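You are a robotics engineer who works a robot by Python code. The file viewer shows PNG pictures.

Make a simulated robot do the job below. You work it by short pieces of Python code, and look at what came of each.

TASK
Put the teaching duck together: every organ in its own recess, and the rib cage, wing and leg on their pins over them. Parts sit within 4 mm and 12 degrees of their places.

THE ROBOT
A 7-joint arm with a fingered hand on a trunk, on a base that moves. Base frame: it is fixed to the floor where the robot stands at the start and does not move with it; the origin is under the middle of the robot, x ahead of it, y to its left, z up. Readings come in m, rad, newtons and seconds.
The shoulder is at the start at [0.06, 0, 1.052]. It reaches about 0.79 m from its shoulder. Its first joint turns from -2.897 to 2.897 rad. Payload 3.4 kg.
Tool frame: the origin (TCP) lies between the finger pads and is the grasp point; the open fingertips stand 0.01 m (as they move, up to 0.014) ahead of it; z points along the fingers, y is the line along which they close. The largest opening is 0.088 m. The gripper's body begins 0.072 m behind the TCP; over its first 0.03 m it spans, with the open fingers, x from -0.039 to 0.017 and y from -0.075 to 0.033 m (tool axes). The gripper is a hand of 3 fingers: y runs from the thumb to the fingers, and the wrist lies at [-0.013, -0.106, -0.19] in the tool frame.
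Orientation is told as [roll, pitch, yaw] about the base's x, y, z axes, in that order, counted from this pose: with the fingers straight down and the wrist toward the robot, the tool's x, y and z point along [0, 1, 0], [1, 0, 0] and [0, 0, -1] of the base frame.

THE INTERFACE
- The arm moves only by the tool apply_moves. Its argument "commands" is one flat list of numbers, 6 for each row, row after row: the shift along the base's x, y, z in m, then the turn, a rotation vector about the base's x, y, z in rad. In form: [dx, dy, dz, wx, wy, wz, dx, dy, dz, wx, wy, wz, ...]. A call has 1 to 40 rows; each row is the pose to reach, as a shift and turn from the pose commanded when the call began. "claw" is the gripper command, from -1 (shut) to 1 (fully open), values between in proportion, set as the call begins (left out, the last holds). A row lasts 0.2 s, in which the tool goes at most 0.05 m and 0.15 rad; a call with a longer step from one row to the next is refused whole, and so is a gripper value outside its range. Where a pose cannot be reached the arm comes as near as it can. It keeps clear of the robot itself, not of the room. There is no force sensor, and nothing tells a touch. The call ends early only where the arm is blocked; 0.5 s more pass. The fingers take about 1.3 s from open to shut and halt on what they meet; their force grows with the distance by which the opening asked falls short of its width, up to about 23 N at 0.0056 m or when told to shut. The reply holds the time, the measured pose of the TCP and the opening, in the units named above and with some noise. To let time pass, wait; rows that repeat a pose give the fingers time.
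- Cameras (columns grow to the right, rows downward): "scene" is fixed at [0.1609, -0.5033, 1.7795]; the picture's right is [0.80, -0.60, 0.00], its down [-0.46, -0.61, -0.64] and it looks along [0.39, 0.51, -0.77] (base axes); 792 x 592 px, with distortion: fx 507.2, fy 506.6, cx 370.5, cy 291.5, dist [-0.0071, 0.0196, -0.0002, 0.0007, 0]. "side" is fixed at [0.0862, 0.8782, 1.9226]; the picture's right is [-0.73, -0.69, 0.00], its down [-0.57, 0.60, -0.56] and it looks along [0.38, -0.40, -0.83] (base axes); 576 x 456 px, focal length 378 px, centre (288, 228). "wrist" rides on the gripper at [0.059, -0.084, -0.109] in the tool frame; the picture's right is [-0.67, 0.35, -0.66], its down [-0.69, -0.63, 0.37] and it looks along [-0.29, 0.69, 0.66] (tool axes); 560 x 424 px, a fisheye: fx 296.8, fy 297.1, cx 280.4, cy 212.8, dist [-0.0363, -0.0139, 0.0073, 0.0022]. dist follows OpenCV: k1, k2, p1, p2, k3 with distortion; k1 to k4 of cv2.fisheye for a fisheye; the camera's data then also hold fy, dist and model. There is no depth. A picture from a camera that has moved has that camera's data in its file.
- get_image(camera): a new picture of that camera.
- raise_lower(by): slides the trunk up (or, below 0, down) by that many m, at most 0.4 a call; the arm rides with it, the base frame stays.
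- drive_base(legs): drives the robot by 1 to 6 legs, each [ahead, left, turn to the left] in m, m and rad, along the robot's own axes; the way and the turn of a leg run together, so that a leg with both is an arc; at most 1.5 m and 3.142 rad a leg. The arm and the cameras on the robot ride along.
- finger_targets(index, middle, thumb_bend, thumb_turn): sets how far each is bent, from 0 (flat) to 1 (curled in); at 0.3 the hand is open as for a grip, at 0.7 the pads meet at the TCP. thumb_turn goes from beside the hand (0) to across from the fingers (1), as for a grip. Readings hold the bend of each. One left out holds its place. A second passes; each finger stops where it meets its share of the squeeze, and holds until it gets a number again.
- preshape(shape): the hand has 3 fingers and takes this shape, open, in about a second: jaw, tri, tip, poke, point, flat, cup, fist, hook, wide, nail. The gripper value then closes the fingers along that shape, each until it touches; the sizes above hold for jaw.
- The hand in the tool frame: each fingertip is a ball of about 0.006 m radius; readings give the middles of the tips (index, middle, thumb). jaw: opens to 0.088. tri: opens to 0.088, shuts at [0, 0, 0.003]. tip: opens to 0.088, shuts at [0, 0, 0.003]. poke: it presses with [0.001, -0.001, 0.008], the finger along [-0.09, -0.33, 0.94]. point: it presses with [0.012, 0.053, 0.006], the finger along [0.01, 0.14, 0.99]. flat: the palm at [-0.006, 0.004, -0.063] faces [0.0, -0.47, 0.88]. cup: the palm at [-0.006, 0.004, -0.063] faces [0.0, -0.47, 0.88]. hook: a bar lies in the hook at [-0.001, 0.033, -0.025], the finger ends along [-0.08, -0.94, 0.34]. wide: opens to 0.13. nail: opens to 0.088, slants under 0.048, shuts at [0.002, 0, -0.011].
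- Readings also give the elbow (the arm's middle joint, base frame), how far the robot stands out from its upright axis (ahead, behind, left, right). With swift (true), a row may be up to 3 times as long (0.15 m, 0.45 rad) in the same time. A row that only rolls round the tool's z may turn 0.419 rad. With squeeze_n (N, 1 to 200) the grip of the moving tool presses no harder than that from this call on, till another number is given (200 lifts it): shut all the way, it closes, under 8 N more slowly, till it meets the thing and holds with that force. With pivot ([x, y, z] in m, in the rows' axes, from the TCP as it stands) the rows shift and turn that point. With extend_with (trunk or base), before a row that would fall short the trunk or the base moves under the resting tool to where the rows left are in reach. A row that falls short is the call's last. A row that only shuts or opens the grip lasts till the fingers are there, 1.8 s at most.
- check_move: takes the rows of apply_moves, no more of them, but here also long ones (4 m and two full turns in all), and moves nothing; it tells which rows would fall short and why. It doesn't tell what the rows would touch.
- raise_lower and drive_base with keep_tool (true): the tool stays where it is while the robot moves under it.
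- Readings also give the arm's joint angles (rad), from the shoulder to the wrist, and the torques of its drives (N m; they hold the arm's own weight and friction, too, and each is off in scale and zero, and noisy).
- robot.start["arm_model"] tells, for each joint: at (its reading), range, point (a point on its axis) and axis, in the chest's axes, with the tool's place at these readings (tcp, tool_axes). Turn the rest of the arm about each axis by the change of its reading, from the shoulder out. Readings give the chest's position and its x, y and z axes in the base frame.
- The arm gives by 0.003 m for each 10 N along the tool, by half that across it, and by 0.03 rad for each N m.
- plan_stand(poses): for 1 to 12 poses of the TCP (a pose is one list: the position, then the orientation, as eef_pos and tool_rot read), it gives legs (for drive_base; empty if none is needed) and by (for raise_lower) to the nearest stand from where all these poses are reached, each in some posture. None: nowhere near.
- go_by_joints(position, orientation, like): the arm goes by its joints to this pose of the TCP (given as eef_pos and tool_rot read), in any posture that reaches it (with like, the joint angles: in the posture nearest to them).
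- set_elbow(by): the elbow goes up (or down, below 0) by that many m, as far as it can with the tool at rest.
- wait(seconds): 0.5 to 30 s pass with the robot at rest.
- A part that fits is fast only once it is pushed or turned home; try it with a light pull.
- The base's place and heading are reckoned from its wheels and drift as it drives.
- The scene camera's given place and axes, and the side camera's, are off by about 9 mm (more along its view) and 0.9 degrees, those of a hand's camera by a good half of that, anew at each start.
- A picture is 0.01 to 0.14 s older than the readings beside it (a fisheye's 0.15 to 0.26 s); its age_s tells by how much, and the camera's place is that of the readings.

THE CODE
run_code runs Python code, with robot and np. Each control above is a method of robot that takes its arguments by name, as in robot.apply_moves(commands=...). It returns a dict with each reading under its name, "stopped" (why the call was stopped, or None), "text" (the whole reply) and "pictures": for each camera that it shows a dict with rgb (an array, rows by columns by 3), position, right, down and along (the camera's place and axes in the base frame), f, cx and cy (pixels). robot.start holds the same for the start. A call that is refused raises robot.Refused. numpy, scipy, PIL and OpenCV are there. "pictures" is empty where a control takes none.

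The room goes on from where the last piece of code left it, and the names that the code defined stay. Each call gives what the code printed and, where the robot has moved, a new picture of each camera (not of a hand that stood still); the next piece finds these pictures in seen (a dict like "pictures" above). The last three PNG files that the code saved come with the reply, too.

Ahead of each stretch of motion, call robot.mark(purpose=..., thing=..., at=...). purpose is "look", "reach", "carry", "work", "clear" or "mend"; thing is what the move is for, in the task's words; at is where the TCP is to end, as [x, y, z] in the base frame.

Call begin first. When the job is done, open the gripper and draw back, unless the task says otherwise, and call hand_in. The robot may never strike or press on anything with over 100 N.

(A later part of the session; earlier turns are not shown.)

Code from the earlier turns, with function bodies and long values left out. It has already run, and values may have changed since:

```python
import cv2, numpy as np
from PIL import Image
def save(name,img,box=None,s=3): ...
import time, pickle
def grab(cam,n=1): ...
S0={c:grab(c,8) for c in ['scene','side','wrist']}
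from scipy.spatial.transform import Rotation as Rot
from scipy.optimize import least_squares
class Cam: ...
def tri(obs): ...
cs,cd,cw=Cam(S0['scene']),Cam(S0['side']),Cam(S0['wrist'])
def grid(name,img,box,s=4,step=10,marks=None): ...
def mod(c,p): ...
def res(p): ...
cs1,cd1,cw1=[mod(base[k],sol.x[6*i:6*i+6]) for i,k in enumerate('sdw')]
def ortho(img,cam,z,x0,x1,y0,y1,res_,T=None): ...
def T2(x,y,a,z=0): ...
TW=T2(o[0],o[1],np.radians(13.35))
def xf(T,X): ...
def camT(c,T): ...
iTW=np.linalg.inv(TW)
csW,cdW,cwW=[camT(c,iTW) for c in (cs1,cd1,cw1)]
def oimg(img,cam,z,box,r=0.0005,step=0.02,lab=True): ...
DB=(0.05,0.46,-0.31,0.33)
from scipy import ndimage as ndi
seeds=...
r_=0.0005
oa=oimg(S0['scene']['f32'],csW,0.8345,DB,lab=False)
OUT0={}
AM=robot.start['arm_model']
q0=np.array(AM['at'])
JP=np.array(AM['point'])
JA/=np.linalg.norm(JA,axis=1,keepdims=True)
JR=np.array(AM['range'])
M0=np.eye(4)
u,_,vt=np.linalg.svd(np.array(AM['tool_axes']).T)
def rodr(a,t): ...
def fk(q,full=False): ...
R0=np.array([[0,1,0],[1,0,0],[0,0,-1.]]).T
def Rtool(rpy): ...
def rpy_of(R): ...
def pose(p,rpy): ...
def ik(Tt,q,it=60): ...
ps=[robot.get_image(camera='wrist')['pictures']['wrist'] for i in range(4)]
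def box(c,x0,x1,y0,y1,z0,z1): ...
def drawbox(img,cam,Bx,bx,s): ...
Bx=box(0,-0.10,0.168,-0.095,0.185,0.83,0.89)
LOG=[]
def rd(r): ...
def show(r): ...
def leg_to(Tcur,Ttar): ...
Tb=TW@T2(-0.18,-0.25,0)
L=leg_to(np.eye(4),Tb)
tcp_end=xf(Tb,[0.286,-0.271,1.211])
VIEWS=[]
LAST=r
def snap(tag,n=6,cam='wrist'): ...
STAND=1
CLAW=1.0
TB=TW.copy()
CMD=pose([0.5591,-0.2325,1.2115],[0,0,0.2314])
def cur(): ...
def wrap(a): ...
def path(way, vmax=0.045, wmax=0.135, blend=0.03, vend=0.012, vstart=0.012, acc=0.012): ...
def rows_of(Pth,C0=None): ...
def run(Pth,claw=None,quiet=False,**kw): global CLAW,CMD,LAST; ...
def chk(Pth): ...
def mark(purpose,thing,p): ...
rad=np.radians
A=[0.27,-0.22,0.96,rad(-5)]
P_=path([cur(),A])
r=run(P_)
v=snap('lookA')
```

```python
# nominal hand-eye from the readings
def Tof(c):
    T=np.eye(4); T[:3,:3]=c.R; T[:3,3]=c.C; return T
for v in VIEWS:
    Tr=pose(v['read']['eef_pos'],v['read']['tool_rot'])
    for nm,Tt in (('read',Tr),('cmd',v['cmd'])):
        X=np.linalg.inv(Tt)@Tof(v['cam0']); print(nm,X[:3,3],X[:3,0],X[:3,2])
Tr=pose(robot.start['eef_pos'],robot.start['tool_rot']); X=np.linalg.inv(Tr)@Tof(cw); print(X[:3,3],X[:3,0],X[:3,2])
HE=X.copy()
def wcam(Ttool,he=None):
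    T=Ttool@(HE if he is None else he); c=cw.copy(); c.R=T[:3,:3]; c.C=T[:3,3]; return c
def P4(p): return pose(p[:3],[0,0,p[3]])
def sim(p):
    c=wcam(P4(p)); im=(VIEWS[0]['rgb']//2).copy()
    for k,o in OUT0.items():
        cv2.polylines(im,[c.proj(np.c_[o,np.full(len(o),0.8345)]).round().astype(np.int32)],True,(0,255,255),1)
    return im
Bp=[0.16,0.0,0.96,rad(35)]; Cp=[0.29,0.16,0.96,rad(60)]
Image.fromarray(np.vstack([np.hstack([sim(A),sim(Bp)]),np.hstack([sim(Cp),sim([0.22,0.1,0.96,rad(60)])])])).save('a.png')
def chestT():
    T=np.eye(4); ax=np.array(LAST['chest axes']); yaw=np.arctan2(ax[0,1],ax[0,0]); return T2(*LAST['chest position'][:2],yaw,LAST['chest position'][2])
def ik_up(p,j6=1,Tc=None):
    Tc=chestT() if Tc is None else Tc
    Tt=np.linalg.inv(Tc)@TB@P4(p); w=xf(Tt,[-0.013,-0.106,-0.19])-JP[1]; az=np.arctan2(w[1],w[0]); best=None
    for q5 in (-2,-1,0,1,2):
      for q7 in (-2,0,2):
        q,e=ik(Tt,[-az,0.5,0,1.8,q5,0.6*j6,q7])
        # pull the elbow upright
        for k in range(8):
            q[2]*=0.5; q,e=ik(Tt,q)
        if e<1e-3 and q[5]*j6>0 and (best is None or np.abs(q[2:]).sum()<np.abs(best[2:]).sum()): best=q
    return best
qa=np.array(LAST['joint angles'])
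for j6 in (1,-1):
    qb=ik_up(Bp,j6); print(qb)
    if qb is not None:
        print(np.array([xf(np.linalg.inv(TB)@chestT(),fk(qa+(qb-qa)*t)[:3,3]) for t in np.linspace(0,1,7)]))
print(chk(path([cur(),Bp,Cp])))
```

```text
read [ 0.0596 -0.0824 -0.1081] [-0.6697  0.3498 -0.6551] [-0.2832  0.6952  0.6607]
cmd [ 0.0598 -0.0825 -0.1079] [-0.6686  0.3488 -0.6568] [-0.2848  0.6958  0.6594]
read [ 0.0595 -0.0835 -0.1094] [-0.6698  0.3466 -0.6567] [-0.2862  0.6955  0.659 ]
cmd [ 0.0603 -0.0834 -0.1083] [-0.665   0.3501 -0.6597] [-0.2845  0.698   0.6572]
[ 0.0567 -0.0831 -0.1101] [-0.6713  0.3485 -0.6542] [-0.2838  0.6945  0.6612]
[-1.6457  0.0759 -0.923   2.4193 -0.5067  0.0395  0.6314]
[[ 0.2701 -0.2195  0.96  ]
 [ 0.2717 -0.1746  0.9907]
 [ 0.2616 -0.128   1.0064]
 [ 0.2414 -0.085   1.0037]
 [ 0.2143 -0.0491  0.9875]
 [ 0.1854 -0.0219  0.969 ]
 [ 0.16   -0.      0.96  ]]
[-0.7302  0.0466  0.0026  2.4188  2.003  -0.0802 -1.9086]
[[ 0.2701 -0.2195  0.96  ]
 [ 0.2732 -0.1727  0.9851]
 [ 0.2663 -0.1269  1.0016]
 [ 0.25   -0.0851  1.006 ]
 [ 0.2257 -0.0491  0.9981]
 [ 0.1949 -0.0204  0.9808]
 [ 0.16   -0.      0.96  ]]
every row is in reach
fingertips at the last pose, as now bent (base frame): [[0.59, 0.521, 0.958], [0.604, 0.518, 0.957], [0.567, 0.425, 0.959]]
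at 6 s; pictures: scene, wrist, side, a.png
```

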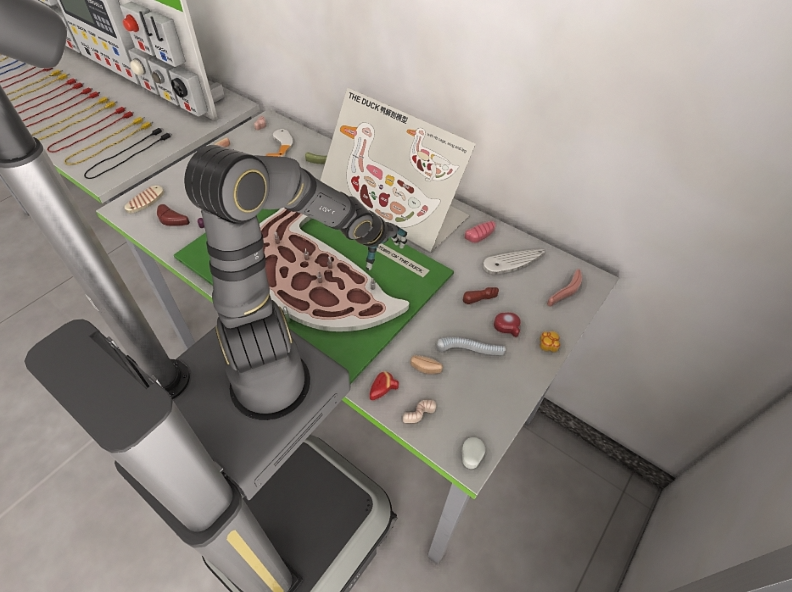

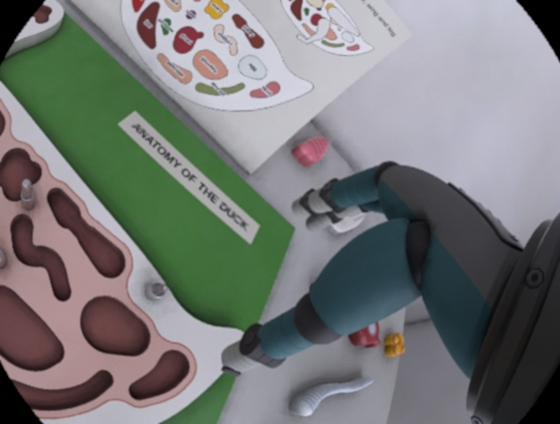

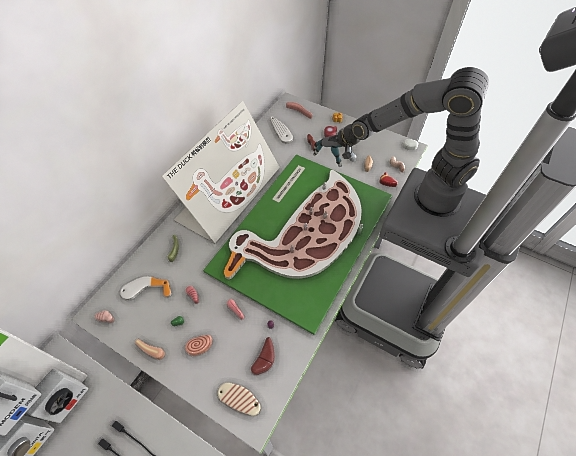

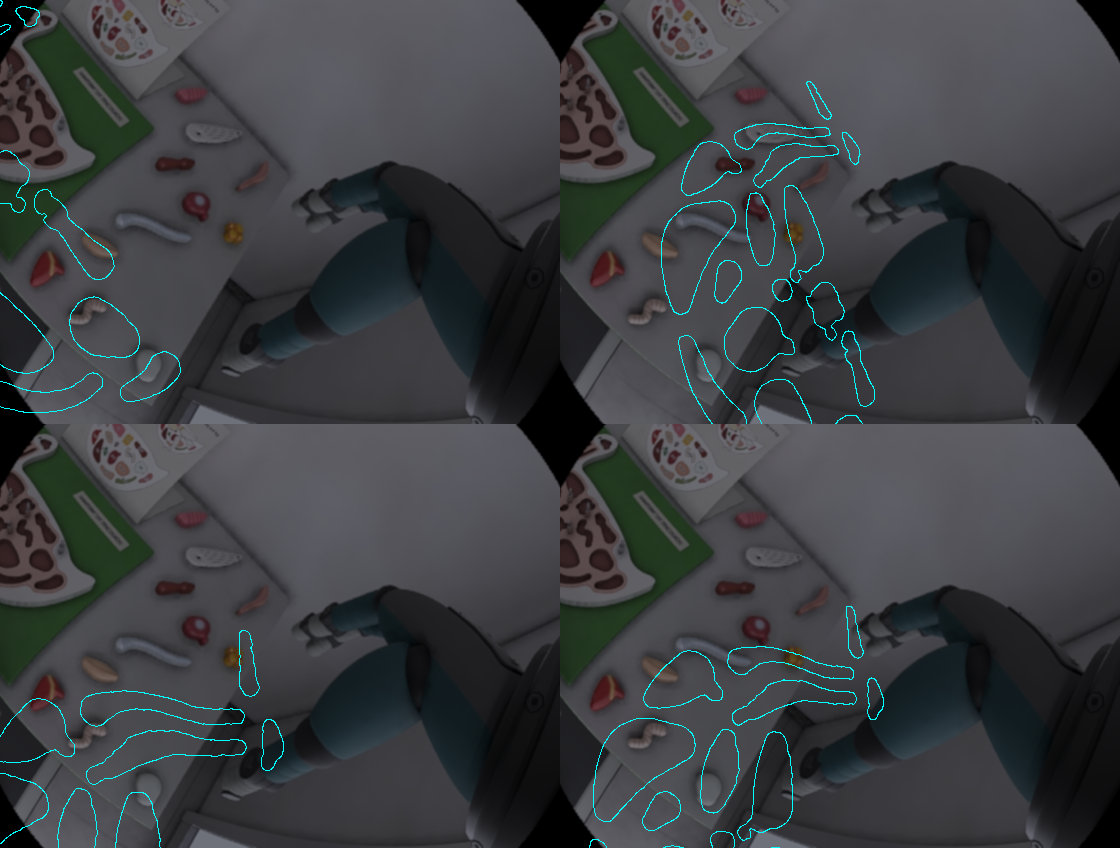

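```python
def gbj(p,like):
    global CMD,LAST
    T=TB@P4(p)
    r=robot.go_by_joints(position=[float(x) for x in T[:3,3]],orientation=[float(x) for x in rpy_of(T[:3,:3])],like=[float(x) for x in like])
    CMD=T; LAST=r; d=rd(r); d['cmd']=CMD.copy(); d['claw']=CLAW; d['stand']=STAND; LOG.append(d)
    e=np.array(r['eef_pos'])-CMD[:3,3]; er=Rot.from_matrix(Rtool(r['tool_rot'])@CMD[:3,:3].T).as_rotvec()
    print('t',r['time'],'stop',r['stopped'],'err mm',np.round(e*1000,1),'rot',np.round(er,3),'q',r['joint angles'],'chest z',r['chest position'][2]); return r
Cp=[0.30,0.13,0.96,rad(35)]; Bp=[0.20,-0.04,0.96,rad(15)]
qb=ik_up(Cp,1); print(qb)
tr=np.array([xf(np.linalg.inv(TB)@chestT(),fk(qa+(qb-qa)*t)[:3,3]) for t in np.linspace(0,1,9)]); print(tr)
assert tr[:,0].max()<0.42 and tr[:,2].min()>0.92
mark('look','recesses of the duck',Cp); r=gbj(Cp,qb); v=snap('lookC'); save('a.png',v['rgb'],None,2)
P_=path([cur(),Bp]); print(chk(P_))
mark('look','recesses of the duck',Bp); r=run(P_); v=snap('lookB'); save('b.png',v['rgb'],None,2)
```

```text
[-0.8574  0.6515 -0.1573  1.5337  0.0132  0.3215  0.1395]
[[ 0.2701 -0.2195  0.96  ]
 [ 0.3054 -0.1674  1.0248]
 [ 0.3239 -0.1201  1.0737]
 [ 0.3345 -0.0786  1.0975]
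 [ 0.3408 -0.0388  1.0934]
 [ 0.3414  0.0027  1.0654]
 [ 0.3337  0.0449  1.024 ]
 [ 0.319   0.0863  0.9837]
 [ 0.3     0.13    0.96  ]]
t 11.5 stop None err mm [-1.1  0.6 -0.5] rot [0.001 0.003 0.003] q [-0.826, 0.648, -0.119, 1.534, -0.03, 0.325, 0.166] chest z 1.1113
every row is in reach
fingertips at the last pose, as now bent (base frame): [[0.58, 0.286, 0.958], [0.588, 0.274, 0.957], [0.495, 0.234, 0.959]]
t 13.5 rows 7 stop None err mm [ 0.1 -1.2  0.1] rot [ 0.003 -0.006  0.   ] w 0.0876 q [-1.885, 0.236, -1.267, 2.382, -0.351, 0.091, 0.773] chest z 1.1112
at 13 s; pictures: scene, wrist, side, a.png, b.png
```

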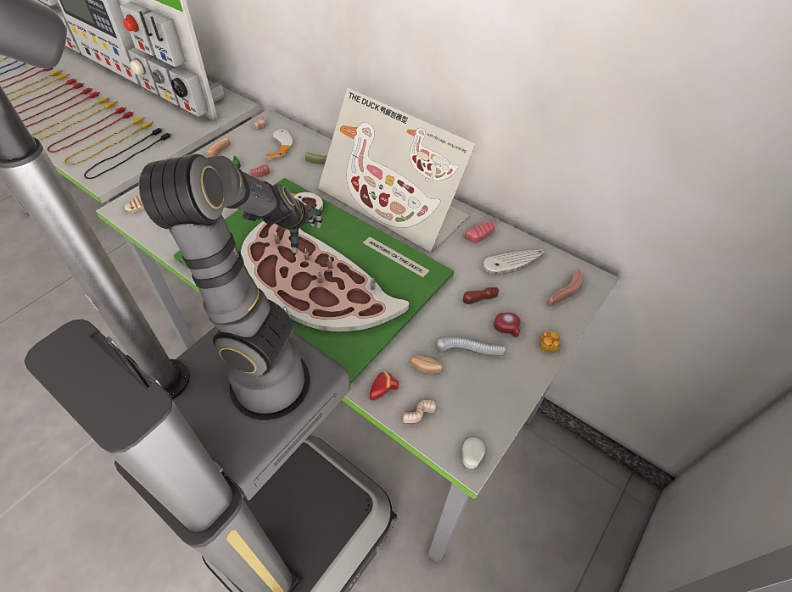

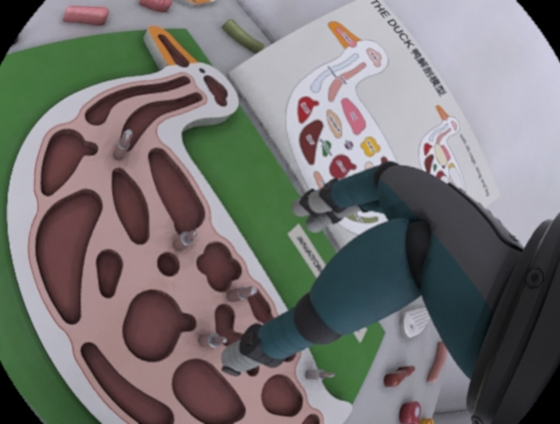

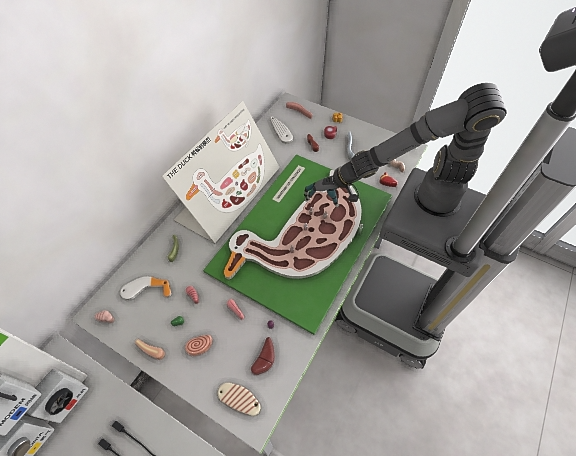

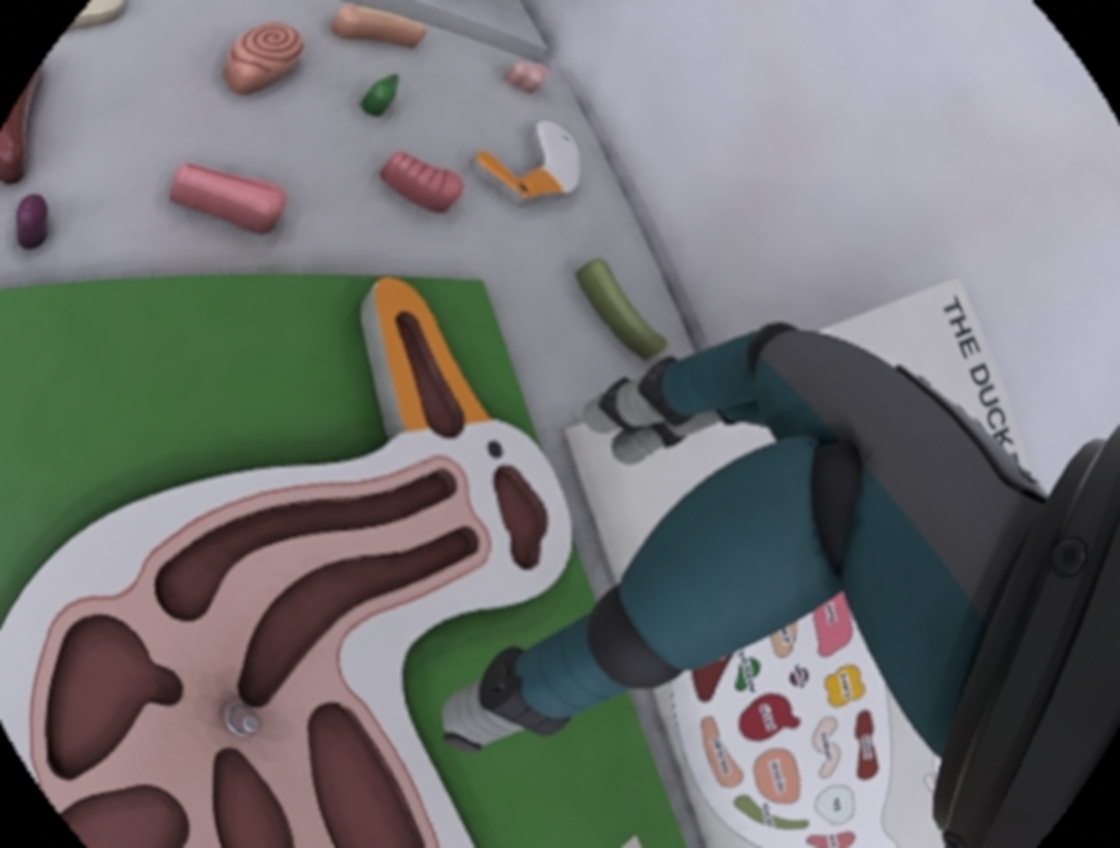

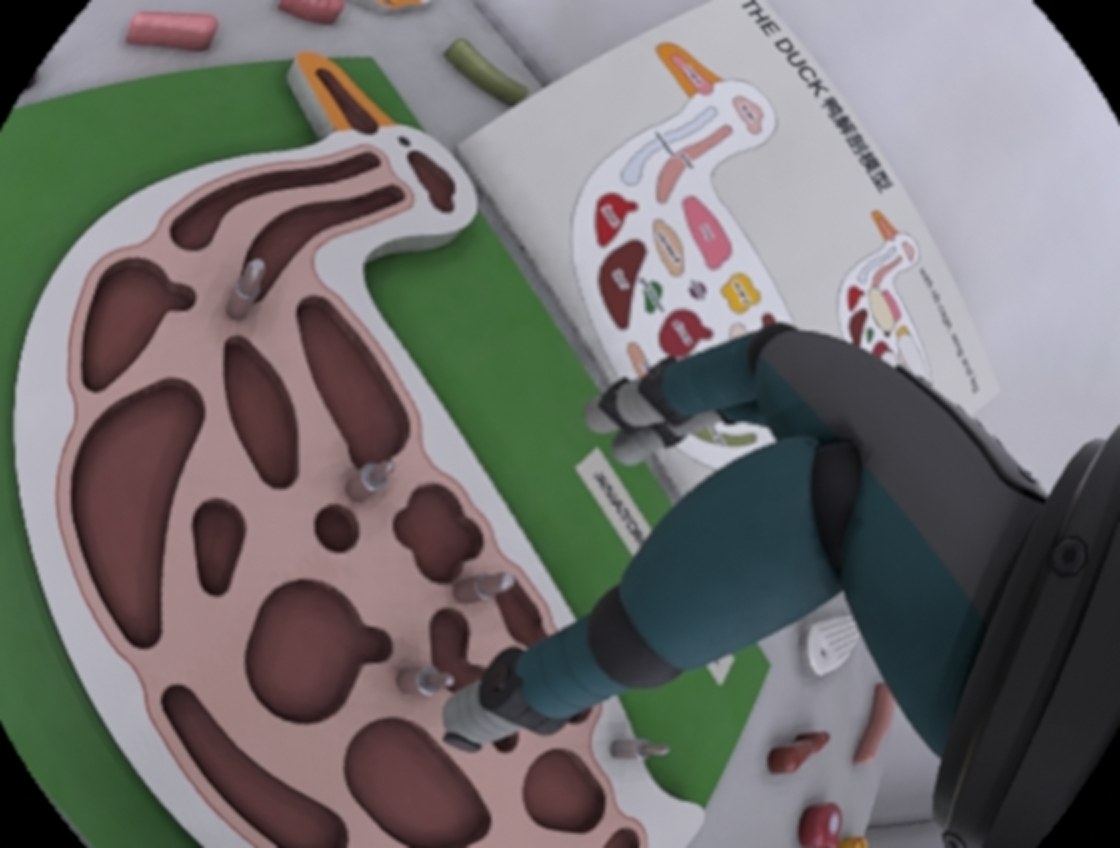

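```python
import scipy.sparse as sp, scipy.sparse.linalg as spl
def resample(c,step,closed=True):
    c=np.vstack([c,c[:1]]) if closed else c
    s=np.r_[0,np.cumsum(np.linalg.norm(np.diff(c,axis=0),axis=1))]; n=max(8,int(round(s[-1]/step)))
    t=np.arange(n)/n*s[-1] if closed else np.linspace(0,s[-1],n)
    return np.c_[np.interp(t,s,c[:,0]),np.interp(t,s,c[:,1])]
def ccw(c): return c if np.sum(c[:,0]*np.roll(c[:,1],-1)-c[:,1]*np.roll(c[:,0],-1))>0 else c[::-1]
def normals(c):
    t=np.roll(c,-1,0)-np.roll(c,1,0); t/=np.linalg.norm(t,axis=1,keepdims=True); return np.c_[t[:,1],-t[:,0]]  # outward for ccw
def samp(img,uv,order=1):
    if img.ndim==2: return ndi.map_coordinates(img,[uv[...,1],uv[...,0]],order=order,mode='nearest')
    return np.stack([ndi.map_coordinates(img[...,k],[uv[...,1],uv[...,0]],order=order,mode='nearest') for k in range(img.shape[2])],-1)
def edge_search(ch,uv,n,rng,sig=0.6):
    # strongest rise of ch along n; returns offset (px) and gradient
    ts=np.arange(-rng-2,rng+2.01,0.25); tg=np.c_[-n[:,1],n[:,0]]
    prof=sum(samp(ch,uv[:,None]+ts[None,:,None]*n[:,None]+a*tg[:,None]) for a in(-0.7,0,0.7))/3
    g=ndi.gaussian_filter1d(prof,sig*4,axis=1,order=1,mode='nearest')*4
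    gm=g.copy(); gm[:,np.abs(ts)>rng]=-1e9; k=gm.argmax(1); i=np.arange(len(k))
    a,b,c=g[i,k-1],g[i,k],g[i,k+1]; ok=(b>=a)&(b>=c)
    return ts[k]+0.25*np.clip(0.5*(a-c)/(a-2*b+c-1e-9),-1,1),np.where(ok,b,0)
HM=np.zeros((424,560),np.uint8)
cv2.fillPoly(HM,[np.array([(288,204),(305,186),(330,176),(385,158),(440,172),(520,240),(545,212),(560,210),(560,424),(465,424),(465,378),(435,335),(420,300),(350,340),(290,362),(240,380),(217,374),(217,346),(245,321),(295,298),(308,280),(340,243),(350,232),(305,237)])],1)
yy,xx=np.mgrid[:424,:560]; RIM=(np.hypot(xx-280.4,yy-212.8)>296)|(xx<4)|(xx>555)|(yy<4)|(yy>419)
def lum(img): return img[...,0]*0.3+img[...,1]*0.5+img[...,2]*0.2
ZD,ZB,ZT=0.8345,0.8124,0.801
PINS={'rib1':[0.215,0.105],'rib2':[0.223,0.004],'wing1':[0.238,-0.063],'wing2':[0.251,-0.193],'leg1':[0.187,-0.077],'leg2':[0.062,-0.088]}
def pinmask(cam,shape,rr=0.0075):
    m=np.zeros(shape[:2],np.uint8)
    for k,p in PINS.items():
        a=np.linspace(0,2*np.pi,12); X=np.array([[p[0]+rr*np.cos(t),p[1]+rr*np.sin(t),z] for t in a for z in ((ZB if k=='leg2' else ZD),ZD+0.043)])
        if ((X-cam.C)@cam.R)[:,2].min()<0.01: continue
        cv2.fillConvexPoly(m,cv2.convexHull(cam.proj(X).round().astype(np.int32)),1)
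    return m>0
def Tmeas(v):
    # mean of the readings, of the picture's pose and of the command
    Ts=[pose(v['read']['eef_pos'],v['read']['tool_rot']),Tof(v['cam0'])@np.linalg.inv(HE0)]; w=[1,1]
    T=np.eye(4); T[:3,3]=np.average([t[:3,3] for t in Ts],0,w); T[:3,:3]=Rot.from_matrix([t[:3,:3] for t in Ts]).mean(w).as_matrix(); return T
V0={'tag':'start','img':S0['wrist']['f32'],'rgb':S0['wrist']['rgb'],'cam0':cw,'read':rd(robot.start),'stand':0,'claw':1.0}
Xs=[np.linalg.inv(pose(v['read']['eef_pos'],v['read']['tool_rot']))@Tof(v['cam0']) for v in VIEWS+[V0]]
HE0=np.eye(4); HE0[:3,3]=[0.059,-0.0837,-0.109]; HE0[:3,:3]=Rot.from_matrix([x[:3,:3] for x in Xs]).mean().as_matrix(); print(np.mean([x[:3,3] for x in Xs],0),HE0)
for v in VIEWS+[V0]: v['cam']=wcam(iTW@Tmeas(v),HE0)
ims=[]
for v in VIEWS[1:]:
    im=oimg(v['rgb'],v['cam'],ZD,DB,0.001,0.04)
    for k,o in OUT0.items(): cv2.polylines(im,[np.c_[(DB[3]-o[:,1])/0.001,(DB[1]-o[:,0])/0.001].round().astype(np.int32)],True,(0,255,255),1)
    ims.append(im)
m=VIEWS[3]['rgb'].copy(); m[(HM>0)|RIM|pinmask(VIEWS[3]['cam'],m.shape)]//=3
ims.append(cv2.resize(m,ims[0].shape[1::-1]))
Image.fromarray(np.vstack([np.hstack(ims[:2]),np.hstack(ims[2:])])).save('a.png')
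```

```text
[ 0.0587 -0.0827 -0.1095] [[-0.6699 -0.6856 -0.285   0.059 ]
 [ 0.3484 -0.6292  0.6947 -0.0837]
 [-0.6557  0.3661  0.6604 -0.109 ]
 [ 0.      0.      0.      1.    ]]
at 13 s; pictures: a.png
```

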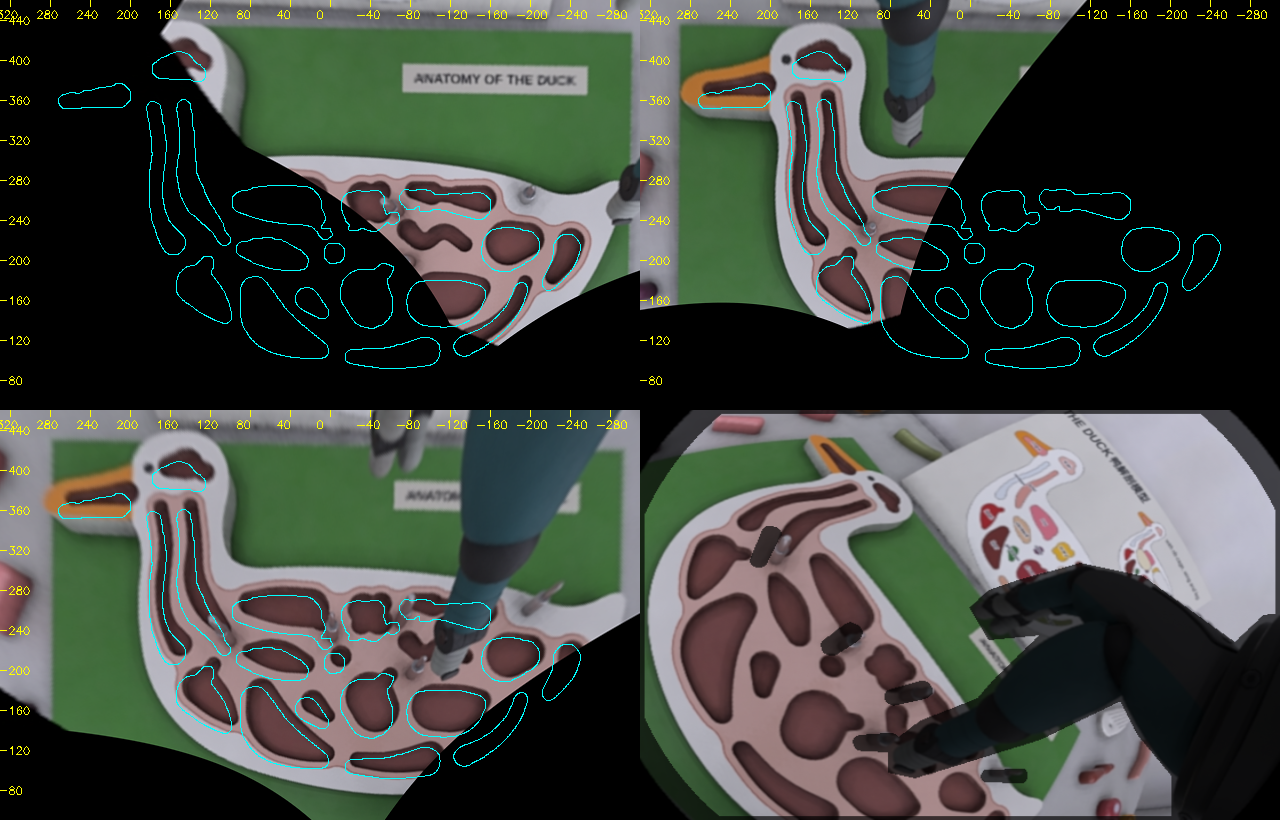

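```python
def darksdf(img,th=None):
    im=ndi.gaussian_filter(img,(0.8,0.8,0)); m=(im[...,1]<88)&(im[...,0]>im[...,1]+3)
    return ndi.distance_transform_edt(~m)-ndi.distance_transform_edt(m)
def inimg(uv,mask):
    h,w=mask.shape; ok=(uv[:,0]>1)&(uv[:,0]<w-2)&(uv[:,1]>1)&(uv[:,1]<h-2)
    ok[ok]=~mask[uv[ok,1].round().astype(int),uv[ok,0].round().astype(int)]; return ok
good=[k for k in OUT0 if k not in('gullet','lung','ovary','kidney','oviduct')]
Pg=np.vstack([resample(OUT0[k],0.003) for k in good]); Pg=np.c_[Pg,np.full(len(Pg),ZD)]
for v in VIEWS+[V0]:
    sd=darksdf(v['img']); mk=ndi.binary_dilation((HM>0)|RIM,iterations=6); c0=v['cam']; p=np.zeros(6)
    for fs in (8,4,2,1):
        ok=inimg(mod(c0,p).proj(Pg),mk)
        s_=least_squares(lambda p:np.r_[samp(sd,mod(c0,p).proj(Pg[ok])),p[:3]/0.002,p[3:]/0.003],p,loss='cauchy',f_scale=fs,x_scale=[.01]*6,diff_step=None); p=s_.x
    v['cam']=mod(c0,p); print(v['tag'],ok.sum(),p,np.median(np.abs(s_.fun)))
ims=[];W_=[]
for v in VIEWS[1:]:
    im=oimg(v['img'],v['cam'],ZD,DB,0.0005,lab=False)
    mk=((HM>0)|RIM).astype(np.float32); ok=oimg(1-mk,v['cam'],ZD,DB,0.0005,lab=False)>0.99
    xs=np.arange(DB[1],DB[0],-0.0005); ys=np.arange(DB[3],DB[2],-0.0005)
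    d2=(xs[:,None]-v['cam'].C[0])**2+(ys[None]-v['cam'].C[1])**2+0.05
    ims.append(im); W_.append(ok/d2**6)
W_=np.array(W_); MOS=(np.array(ims)*W_[...,None]).sum(0)/(W_.sum(0)[...,None]+1e-9)
MOS[W_.sum(0)==0]=oa[W_.sum(0)==0]
Image.fromarray(MOS.clip(0,255).astype(np.uint8)).save('a.png')
```

```text
R1 high 165 [-0.0088  0.0047 -0.0006 -0.0002  0.0016  0.0079] 0.5196511939475723
lookA 174 [-0.0074  0.0044  0.0003 -0.0007 -0.001   0.0118] 0.8707195476454563
lookC 308 [-0.0082  0.0049  0.0002 -0.0095  0.0043  0.0121] 0.6926033356691619
lookB 684 [-0.0042  0.0053  0.0014 -0.001   0.0121  0.0132] 0.662418321015321
start 327 [-0.0124  0.0046 -0.0015  0.0009 -0.0037  0.0007] 0.7970866861280879
at 13 s; pictures: a.png
```

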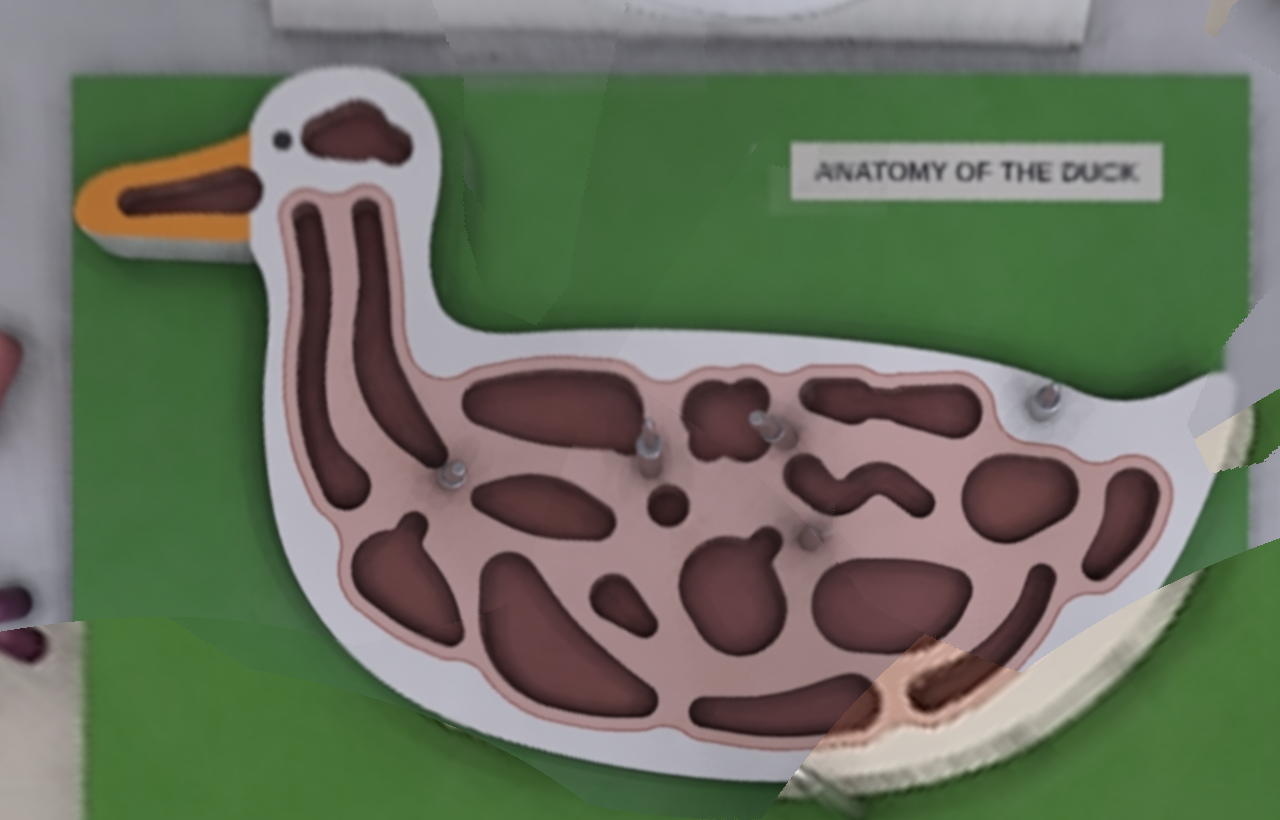

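```python
g=ndi.gaussian_filter(MOS[...,1],1.0); dm=(g<92)&(MOS[...,0]>MOS[...,1]+3)
for cx_,cy_,rr in [(452,474,13),(650,462,14),(784,436,14),(810,537,14)]:
    dm[np.hypot(*(np.mgrid[:g.shape[0],:g.shape[1]]-np.array([cy_,cx_])[:,None,None]))<rr]=0
dm=ndi.binary_opening(dm,np.ones((3,3)),iterations=3); lab,n=ndi.label(dm)
seeds['oviduct']=(0.213,-0.086)
OUT={}
for k,(x,y) in seeds.items():
    m=ndi.binary_fill_holes(lab==lab[int((DB[1]-x)/r_),int((DB[3]-y)/r_)])
    if k in('ovary','lung'):
        if k=='ovary': m=m|(np.hypot(*(np.mgrid[:g.shape[0],:g.shape[1]]-np.array([425,750])[:,None,None]))<15)
    c=max(cv2.findContours(m.astype(np.uint8),cv2.RETR_EXTERNAL,cv2.CHAIN_APPROX_NONE)[0],key=len)[:,0,:].astype(float)
    c=ndi.gaussian_filter1d(c,2,axis=0,mode='wrap')
    OUT[k]=resample(ccw(np.c_[DB[1]-c[:,1]*r_,DB[3]-c[:,0]*r_]),0.0015)
# duck outer rim
wm=~((MOS[...,1]>MOS[...,0]+12)&(MOS[...,1]>MOS[...,2]+5)); 
poly=np.array([(75,207),(85,183),(130,168),(200,152),(250,130),(262,100),(300,72),(345,66),(395,78),(430,115),(440,165),(431,240),(434,290),(455,322),(500,332),(650,328),(800,333),(930,348),(1030,374),(1090,395),(1130,399),(1170,392),(1222,372),(1236,385),(1222,450),(1185,550),(1120,645),(1030,718),(920,762),(800,780),(680,775),(560,756),(450,720),(360,660),(300,580),(270,490),(264,400),(270,310),(262,255),(248,240),(180,237),(100,234),(80,224)],float)
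from scipy.interpolate import splprep,splev
tck,_=splprep(np.vstack([poly,poly[:1]]).T,s=0,per=1); c=np.array(splev(np.linspace(0,1,2000)[:-1],tck)).T
BODY=resample(ccw(np.c_[DB[1]-c[:,1]*r_,DB[3]-c[:,0]*r_]),0.004)
SV=[{'tag':'scene','img':S0['scene']['f32'],'rgb':S0['scene']['rgb'],'cam':csW,'kind':1},{'tag':'side','img':S0['side']['f32'],'rgb':S0['side']['rgb'],'cam':cdW,'kind':2}]
print(cs.onz(np.array([0.,0]),0))
lb=VIEWS[1]['cam'].onz(np.array([[118,124.],[135,111],[260,225.5],[250.5,244]]),ZB); print(lb)
G={'ZD':ZD,'ZB':ZB,'ZT':ZT,'bx0':0.027,'bx1':0.440,'by0':-0.3077,'by1':0.306,'lx0':lb[[0,3],0].mean(),'lx1':lb[[1,2],0].mean(),'ly0':lb[[2,3],1].mean(),'ly1':lb[[0,1],1].mean(),'ty0':-0.643,'tx0':0.0,'ty1':0.644,'ta':0.0}
def line_feats(G):
    # name -> points, outward normal, channel
    F={}
    def ln(a,b,z,n): 
        t=np.linspace(0.04,0.96,n)[:,None]; return np.c_[np.array(a)*(1-t)+np.array(b)*t,np.full(n,z)]
    for nm,pre,z,n in (('b','b',G['ZB'],50),('B','b',G['ZT'],50),('l','l',G['ZB']+0.0004,14)):
        x0,x1,y0,y1=[G[pre+s] for s in('x0','x1','y0','y1')]
        F[nm+'f']=(ln((x0,y0),(x0,y1),z,n),(-1,0,0)); F[nm+'k']=(ln((x1,y0),(x1,y1),z,n),(1,0,0))
        F[nm+'r']=(ln((x0,y0),(x1,y0),z,n if nm!='l' else 4),(0,-1,0)); F[nm+'l']=(ln((x0,y1),(x1,y1),z,n if nm!='l' else 4),(0,1,0))
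    return F
def green(img): return img[...,1]-0.5*(img[...,0]+img[...,2])
def occl_duck(cam,X):
    # is X hidden behind the duck's body
    from matplotlib.path import Path
    h=np.zeros(len(X),bool); Pb=Path(BODY+normals(BODY)*0.004)
    for z in (G['ZD'],G['ZD']-0.011):
        t=(z-X[:,2])/(cam.C[2]-X[:,2]); h|=Pb.contains_points((X+(cam.C-X)*t[:,None])[:,:2])
    return h
try:
    import matplotlib; print('mpl ok')
except Exception as e: print(e)
```

```text
[0.4791 5.2206 0.    ]
[[ 0.3776 -0.0587  0.8124]
 [ 0.4076 -0.0587  0.8124]
 [ 0.4075 -0.2612  0.8124]
 [ 0.377  -0.2606  0.8124]]
No module named 'matplotlib'
at 13 s; pictures: none, as the robot has not moved
```

```python
from scipy.spatial import cKDTree
class SDF:
    def __init__(s,c,res=0.0004,pad=0.03):
        c=resample(ccw(c),0.0002); n=normals(ndi.gaussian_filter1d(c,3,axis=0,mode='wrap')); s.o=c.min(0)-pad; s.res=res; sh=((c.max(0)+pad-s.o)/res).astype(int)+1
        Gd=np.stack(np.meshgrid(np.arange(sh[0]),np.arange(sh[1]),indexing='ij'),-1)*res+s.o
        d,i=cKDTree(c).query(Gd); s.f=(d*np.sign(((Gd-c[i])*n[i]).sum(-1))).astype(np.float32); s.hi=s.o+(sh-1)*res
    def __call__(s,p):
        pc=np.clip(p,s.o,s.hi); q=(pc-s.o)/s.res
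        return ndi.map_coordinates(s.f,[q[...,0].ravel(),q[...,1].ravel()],order=1,mode='nearest').reshape(p.shape[:-1])+np.linalg.norm(p-pc,axis=-1)
BSD=SDF(BODY,0.001)
def occl_duck(cam,X):
    h=np.zeros(len(X),bool)
    for z in (G['ZD'],G['ZD']-0.011):
        t=(z-X[:,2])/(cam.C[2]-X[:,2]); h|=BSD((X+(cam.C-X)*t[:,None])[:,:2])<0.005
    return h
def vmask(v):
    sh=v['img'].shape[:2]; m=pinmask(v['cam'],sh)
    if v.get('kind',0)==0: m=m|v.get('hm',HM>0)|RIM
    if 'extra' in v: m=m|v['extra']
    return ndi.binary_dilation(m,iterations=2)
def imnorm(cam,X,N):
    uv=cam.proj(X); Tg=np.c_[-N[:,1],N[:,0],N[:,2]*0]; t=cam.proj(X+Tg*1e-4)-uv; n=np.c_[t[:,1],-t[:,0]]; n/=np.linalg.norm(n,axis=1,keepdims=True)
    d=((cam.proj(X+N*1e-4)-uv)*n).sum(1)/1e-4; return uv,n*np.sign(d)[:,None],np.abs(d)
def front(cam,X): return ((X-cam.C)@cam.R)[:,2]/np.linalg.norm(X-cam.C,axis=1)>0.4
def observe(v,rng,skip=()):
    cam=v['cam']; mk=vmask(v); O=[]
    if 'L' not in v: v['L']=lum(v['img']); v['Gr']=-green(v['img'])
    def add(key,X,N,ch,thr,vis=None,w=1):
        uv,n,sc=imnorm(cam,X,N); ok=inimg(uv,mk)&front(cam,X)
        if vis is not None: ok&=vis
        if ok.sum()<2: return
        i=np.where(ok)[0]; t,g=edge_search(ch,uv[i],n[i],rng); k=g>thr
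        if k.sum(): O.append((key,i[k],(uv[i]+n[i]*t[:,None])[k],n[i][k],w))
    for k,c in OUT.items():
        if k in skip: continue
        add(k,np.c_[c,np.full(len(c),G['ZD'])],np.c_[normals(c),np.zeros(len(c))],v['L'],8)
    c=BODY; N=normals(c); far=((cam.C[:2]-c)*N).sum(1)/(cam.C[2]-G['ZD'])<-0.03
    add('BODY',np.c_[c,np.full(len(c),G['ZD'])],np.c_[N,np.zeros(len(c))],-v['L'],12,far&(c[:,1]<0.2)&(c[:,1]>-0.27)&((c[:,0]<0.40)))
    for k,(X,N) in line_feats(G).items():
        N=np.tile(N,(len(X),1)).astype(float); facing=((cam.C-X)*N).sum(1)>0; vis=~occl_duck(cam,X)
        if k[0]=='l': add(k,X,N,-v['L'],10,vis)
        else:
            vis&=(facing if k[0]=='B' else ~facing)
            if k[1]=='f' and (v.get('stand',0)>0): continue
            add(k,X,N,v['L'],5,vis,0.6)
    return O
def feat_pts(key,Gx,lf,idx):
    if key in OUT or key=='BODY':
        c=OUT[key] if key in OUT else BODY; return np.c_[c[idx],np.full(len(idx),Gx['ZD'])]
    return lf[key][0][idx]
def dT(p):
    T=np.eye(4); T[:3,:3]=Rot.from_rotvec(p[3:6]).as_matrix(); T[:3,3]=p[:3]; return T
HEc=HE0.copy(); STB={0:TW.copy(),1:TW.copy()}; BIAS=np.zeros((3,3))
GK=['ZD','ZB','ZT','bx0','bx1','by0','by1','lx0','lx1','ly0','ly1']
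cs_nom,cd_nom=cs,cd
def BA(views,rng,shape=True,iters=2,verbose=True):
    global HEc,BODY,BSD
    Os=[observe(v,rng,v.get('skip',())) for v in views]
    keys=list(OUT)+['BODY']; stands=sorted(set(v.get('stand',0) for v in views))
    for it in range(iters):
        cur_=dict(OUT,BODY=BODY); off={};n=0
        iv=n; n+=6*len(views); ig=n; n+=len(GK); ih=n; n+=6; isb=n; n+=3*len(stands); ib=n; n+=9; nglob=n
        for k in keys: off[k]=n; n+=len(cur_[k])
        I=[];J=[];V=[];Rr=[];m=0; st=[]
        def blk(r,cols,Jm):
            nonlocal m
            r=np.atleast_1d(r); Jm=np.atleast_2d(Jm); cols=np.broadcast_to(cols,Jm.shape)
            I.append(np.repeat(np.arange(m,m+len(r)),Jm.shape[1])); J.append(cols.ravel()); V.append(Jm.ravel()); Rr.append(r); m+=len(r)
        lf=line_feats(G); lfs=[(dict(G,**{g:G[g]+1e-5}),) for g in GK]; lfs=[(g[0],line_feats(g[0])) for g in lfs]
        for vi,(v,O) in enumerate(zip(views,Os)):
            cam=v['cam']; cm=[mod(cam,np.eye(6)[j]*1e-5) for j in range(6)]; rs=[]; kind=v.get('kind',0)
            for key,idx,uv,nn,w in O:
                X=feat_pts(key,G,lf,idx); u0=cam.proj(X); bi=0 if key in OUT else (1 if key=='BODY' or key[0]=='l' else 2)
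                r=((u0-uv)*nn).sum(1)+BIAS[kind,bi]; rs.append(r)
                Jc=[((c.proj(X)-u0)*nn).sum(1)/1e-5 for c in cm]+[((cam.proj(feat_pts(key,g,l,idx))-u0)*nn).sum(1)/1e-5 for g,l in lfs]+[np.ones(len(r))]
                cols=[np.full(len(r),iv+6*vi+j) for j in range(6)]+[np.full(len(r),ig+j) for j in range(len(GK))]+[np.full(len(r),ib+3*kind+bi)]
                sc=0.3
                if key in off:
                    N=np.c_[normals(cur_[key])[idx],np.zeros(len(idx))]; dn=((cam.proj(X+N*1e-5)-u0)*nn).sum(1)/1e-5
                    if shape: Jc.append(dn); cols.append(off[key]+idx)
                    sc=0.25*np.sqrt(np.maximum(1,2.0/(np.abs(dn)*0.0015)))*1.5
                ww=w/sc/np.sqrt(1+(r/0.5)**2)
                blk(r*ww,np.array(cols).T,np.array(Jc).T*np.reshape(ww,(-1,1)))
            rs=np.concatenate(rs) if rs else np.zeros(1); st.append((v['tag'],len(rs),round(float(np.median(np.abs(rs))),3)))
            si=stands.index(v.get('stand',0))
            def pr(p):
                Tb=STB[stands[si]]@T2(p[12],p[13],p[14]); Tc=Tb@Tof(mod(cam,p[:6]))
                if kind==0:
                    Tt=Tc@np.linalg.inv(HEc@dT(p[6:12])); Tm=Tmeas(v)
                    return np.r_[(Tt[:3,3]-Tm[:3,3])/0.0007,Rot.from_matrix(Tt[:3,:3]@Tm[:3,:3].T).as_rotvec()/0.002]
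                Tm=Tof(cs_nom if kind==1 else cd_nom); return np.r_[(Tc[:3,3]-Tm[:3,3])/0.008,Rot.from_matrix(Tc[:3,:3]@Tm[:3,:3].T).as_rotvec()/0.01]
            r=pr(np.zeros(15)); v['pr']=r; Jm=np.array([(pr(np.eye(15)[j]*1e-6)-r)/1e-6 for j in range(15)]).T
            blk(r,np.r_[iv+6*vi+np.arange(6),ih+np.arange(6),isb+3*si+np.arange(3)],Jm)
        E=np.linalg.inv(HE0)@HEc; sg=np.r_[[0.004]*3,[0.007]*3]; blk(np.r_[E[:3,3],Rot.from_matrix(E[:3,:3]).as_rotvec()]/sg,ih+np.arange(6),np.diag(1/sg))
        for fn in HE_EXTRA:
            r=fn(HEc); blk(r,ih+np.arange(6),np.array([(fn(HEc@dT(np.eye(6)[j]*1e-6))-r)/1e-6 for j in range(6)]).T)
        blk(BIAS.ravel()/0.3,ib+np.arange(9),np.eye(9)/0.3)
        blk((G['bx0']-0.027)/1e-4,[ig+3],[1e4]); blk((G['by0']+G['by1'])/1e-4,[ig+5,ig+6],[1e4,1e4])
        for k in keys:
            c=cur_[k]; nn=len(c); N=normals(c); i=np.arange(nn)
            if shape:
                # small fourth difference
                d4=(np.roll(c,2,0)-4*np.roll(c,1,0)+6*c-4*np.roll(c,-1,0)+np.roll(c,-2,0)); s4=0.00025 if k!='BODY' else 0.0006
                blk((d4*N).sum(1)/s4,off[k]+(i[:,None]+np.arange(-2,3))%nn,np.array([1,-4,6,-4,1])*np.stack([(np.roll(N,-j,0)*N).sum(1) for j in range(-2,3)],1)/s4)
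        A=sp.csr_matrix((np.concatenate(V),(np.concatenate(I),np.concatenate(J))),shape=(m,n)); r=np.concatenate(Rr)
        H=(A.T@A+sp.diags(np.r_[np.full(nglob,1.),np.full(n-nglob,1/0.004**2)])).tocsc(); lu=spl.splu(H); d=-lu.solve(A.T@r)
        for vi,v in enumerate(views): v['cam']=mod(v['cam'],d[iv+6*vi:iv+6*vi+6])
        for j,g in enumerate(GK): G[g]+=d[ig+j]
        HEc=HEc@dT(d[ih:ih+6]); BIAS[:]+=d[ib:ib+9].reshape(3,3)
        for j,s in enumerate(stands): STB[s]=STB[s]@T2(*d[isb+3*j:isb+3*j+3])
        for k in keys:
            c=cur_[k]+normals(cur_[k])*d[off[k]:off[k]+len(cur_[k]),None]
            if k=='BODY': BODY=c
            else: OUT[k]=c
    if shape:
        for k in OUT: OUT[k]=resample(OUT[k],0.0015)
    if verbose:
        print(st); print({k:round(G[k],4) for k in GK}); print('HE t',HEc[:3,3],'rot(tool)',Rot.from_matrix(HEc[:3,:3]@HE0[:3,:3].T).as_rotvec(),'bias',BIAS.round(2).tolist())
        Cv=np.array([lu.solve(np.eye(n,1,-j).ravel())[ih:ih+6] for j in range(ih,ih+6)]); Rh=HEc[:3,:3]; print('sd HE t',np.sqrt(np.diag(Rh@Cv[:3,:3]@Rh.T)),'rot',np.sqrt(np.diag(Cv)[3:]))
        for s in stands: E=iTW@STB[s]; print('stand',s,E[:2,3],np.arctan2(E[1,0],E[0,0]))
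HE_EXTRA=[]
ALL=SV+[V0]+VIEWS
t=time.time()
for rng in (2.5,2,1.5,1.5): BA(ALL,rng,verbose=rng<2)
print(time.time()-t)
for v in ALL: print(v['tag'],v['pr'].round(1))
```

```text
[('scene', 2675, 0.061), ('side', 2673, 0.073), ('start', 1134, 0.06), ('R1 high', 859, 0.061), ('lookA', 861, 0.034), ('lookC', 1069, 0.036), ('lookB', 2159, 0.041)]
{'ZD': np.float64(0.8293), 'ZB': np.float64(0.8105), 'ZT': np.float64(0.7924), 'bx0': np.float64(0.027), 'bx1': np.float64(0.4422), 'by0': np.float64(-0.3078), 'by1': np.float64(0.3079), 'lx0': np.float64(0.3741), 'lx1': np.float64(0.404), 'ly0': np.float64(-0.2594), 'ly1': np.float64(-0.0598)}
HE t [ 0.0628 -0.0826 -0.1058] rot(tool) [ 0.0095 -0.004  -0.0107] bias [[-0.31, 0.25, -0.09], [-0.09, 0.07, -0.06], [-0.16, 0.09, 0.07]]
sd HE t [0.0016 0.0014 0.0033] rot [0.0018 0.0012 0.0017]
stand 0 [0.0024 0.    ] 0.005592368199151117
stand 1 [ 0.0064 -0.0016] -0.0008902184776359523
[('scene', 2677, 0.061), ('side', 2673, 0.073), ('start', 1135, 0.06), ('R1 high', 861, 0.062), ('lookA', 859, 0.034), ('lookC', 1069, 0.036), ('lookB', 2166, 0.041)]
{'ZD': np.float64(0.8288), 'ZB': np.float64(0.8101), 'ZT': np.float64(0.7916), 'bx0': np.float64(0.027), 'bx1': np.float64(0.4424), 'by0': np.float64(-0.3081), 'by1': np.float64(0.3081), 'lx0': np.float64(0.3742), 'lx1': np.float64(0.4042), 'ly0': np.float64(-0.2596), 'ly1': np.float64(-0.0599)}
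HE t [ 0.0627 -0.0822 -0.1055] rot(tool) [ 0.0095 -0.0039 -0.0108] bias [[-0.31, 0.25, -0.09], [-0.09, 0.07, -0.06], [-0.16, 0.09, 0.06]]
sd HE t [0.0016 0.0014 0.0033] rot [0.0018 0.0012 0.0017]
stand 0 [0.0031 0.0002] 0.005633184282526986
stand 1 [ 0.0069 -0.0015] -0.0008469696342344767
6.981169939041138
scene [-1.5 -0.9  1.2 -0.1  1.2 -0.5]
side [ 0.4 -0.7  0.3  0.1 -0.1  1.3]
start [ 0.1  0.1 -0.1  0.1  0.5 -0. ]
R1 high [-0.1  0.5 -0.6  0.  -0.8  0.1]
lookA [-0.3 -0.7  1.  -0.8 -0.5 -0.5]
lookC [-0.2 -0.6 -0.6 -1.1  0.1  0.2]
lookB [0.6 0.8 0.1 1.1 0.8 0.6]
at 13 s; pictures: none, as the robot has not moved
```

```python
def over(v,box,s,curves=(),pts=(),img=None):
    im=cv2.resize(np.ascontiguousarray((v['rgb'] if img is None else img)[box[1]:box[3],box[0]:box[2]]),None,fx=s,fy=s,interpolation=cv2.INTER_CUBIC)
    f=lambda uv:(((uv-box[:2]+.5)*s-.5)*16).round().astype(np.int32)
    for c,col,closed in curves:
        uv=v['cam'].proj(c) if c.shape[1]==3 else c
        cv2.polylines(im,[f(uv)],closed,col,1,cv2.LINE_AA,4)
    for P,col in pts:
        P=np.atleast_2d(P); uv=v['cam'].proj(P) if P.shape[1]==3 else P
        for p in f(uv): cv2.circle(im,tuple(p.tolist()),24,col,-1,cv2.LINE_AA,4)
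    return im
def z3(c,z): return np.c_[c,np.full(len(c),z)]
def allcurves():
    return [(z3(c,G['ZD']),(0,255,255),True) for c in list(OUT.values())+[BODY]]+[(X,(255,255,0) if k[0]!='B' else (255,0,255),False) for k,(X,N) in line_feats(G).items()]
def obspts(v): return [(o[2],(255,0,0)) for o in observe(v,1.5) if o[0] not in OUT]
Image.fromarray(over(V0,(0,0,260,200),5,allcurves(),obspts(V0))).save('a.png')
Image.fromarray(over(SV[0],(270,220,470,400),6,allcurves(),obspts(SV[0]))).save('b.png')
Image.fromarray(over(VIEWS[2],(0,100,320,424),4,allcurves(),obspts(VIEWS[2]))).save('c.png')
```

```text
at 13 s; pictures: a.png, b.png, c.png
```

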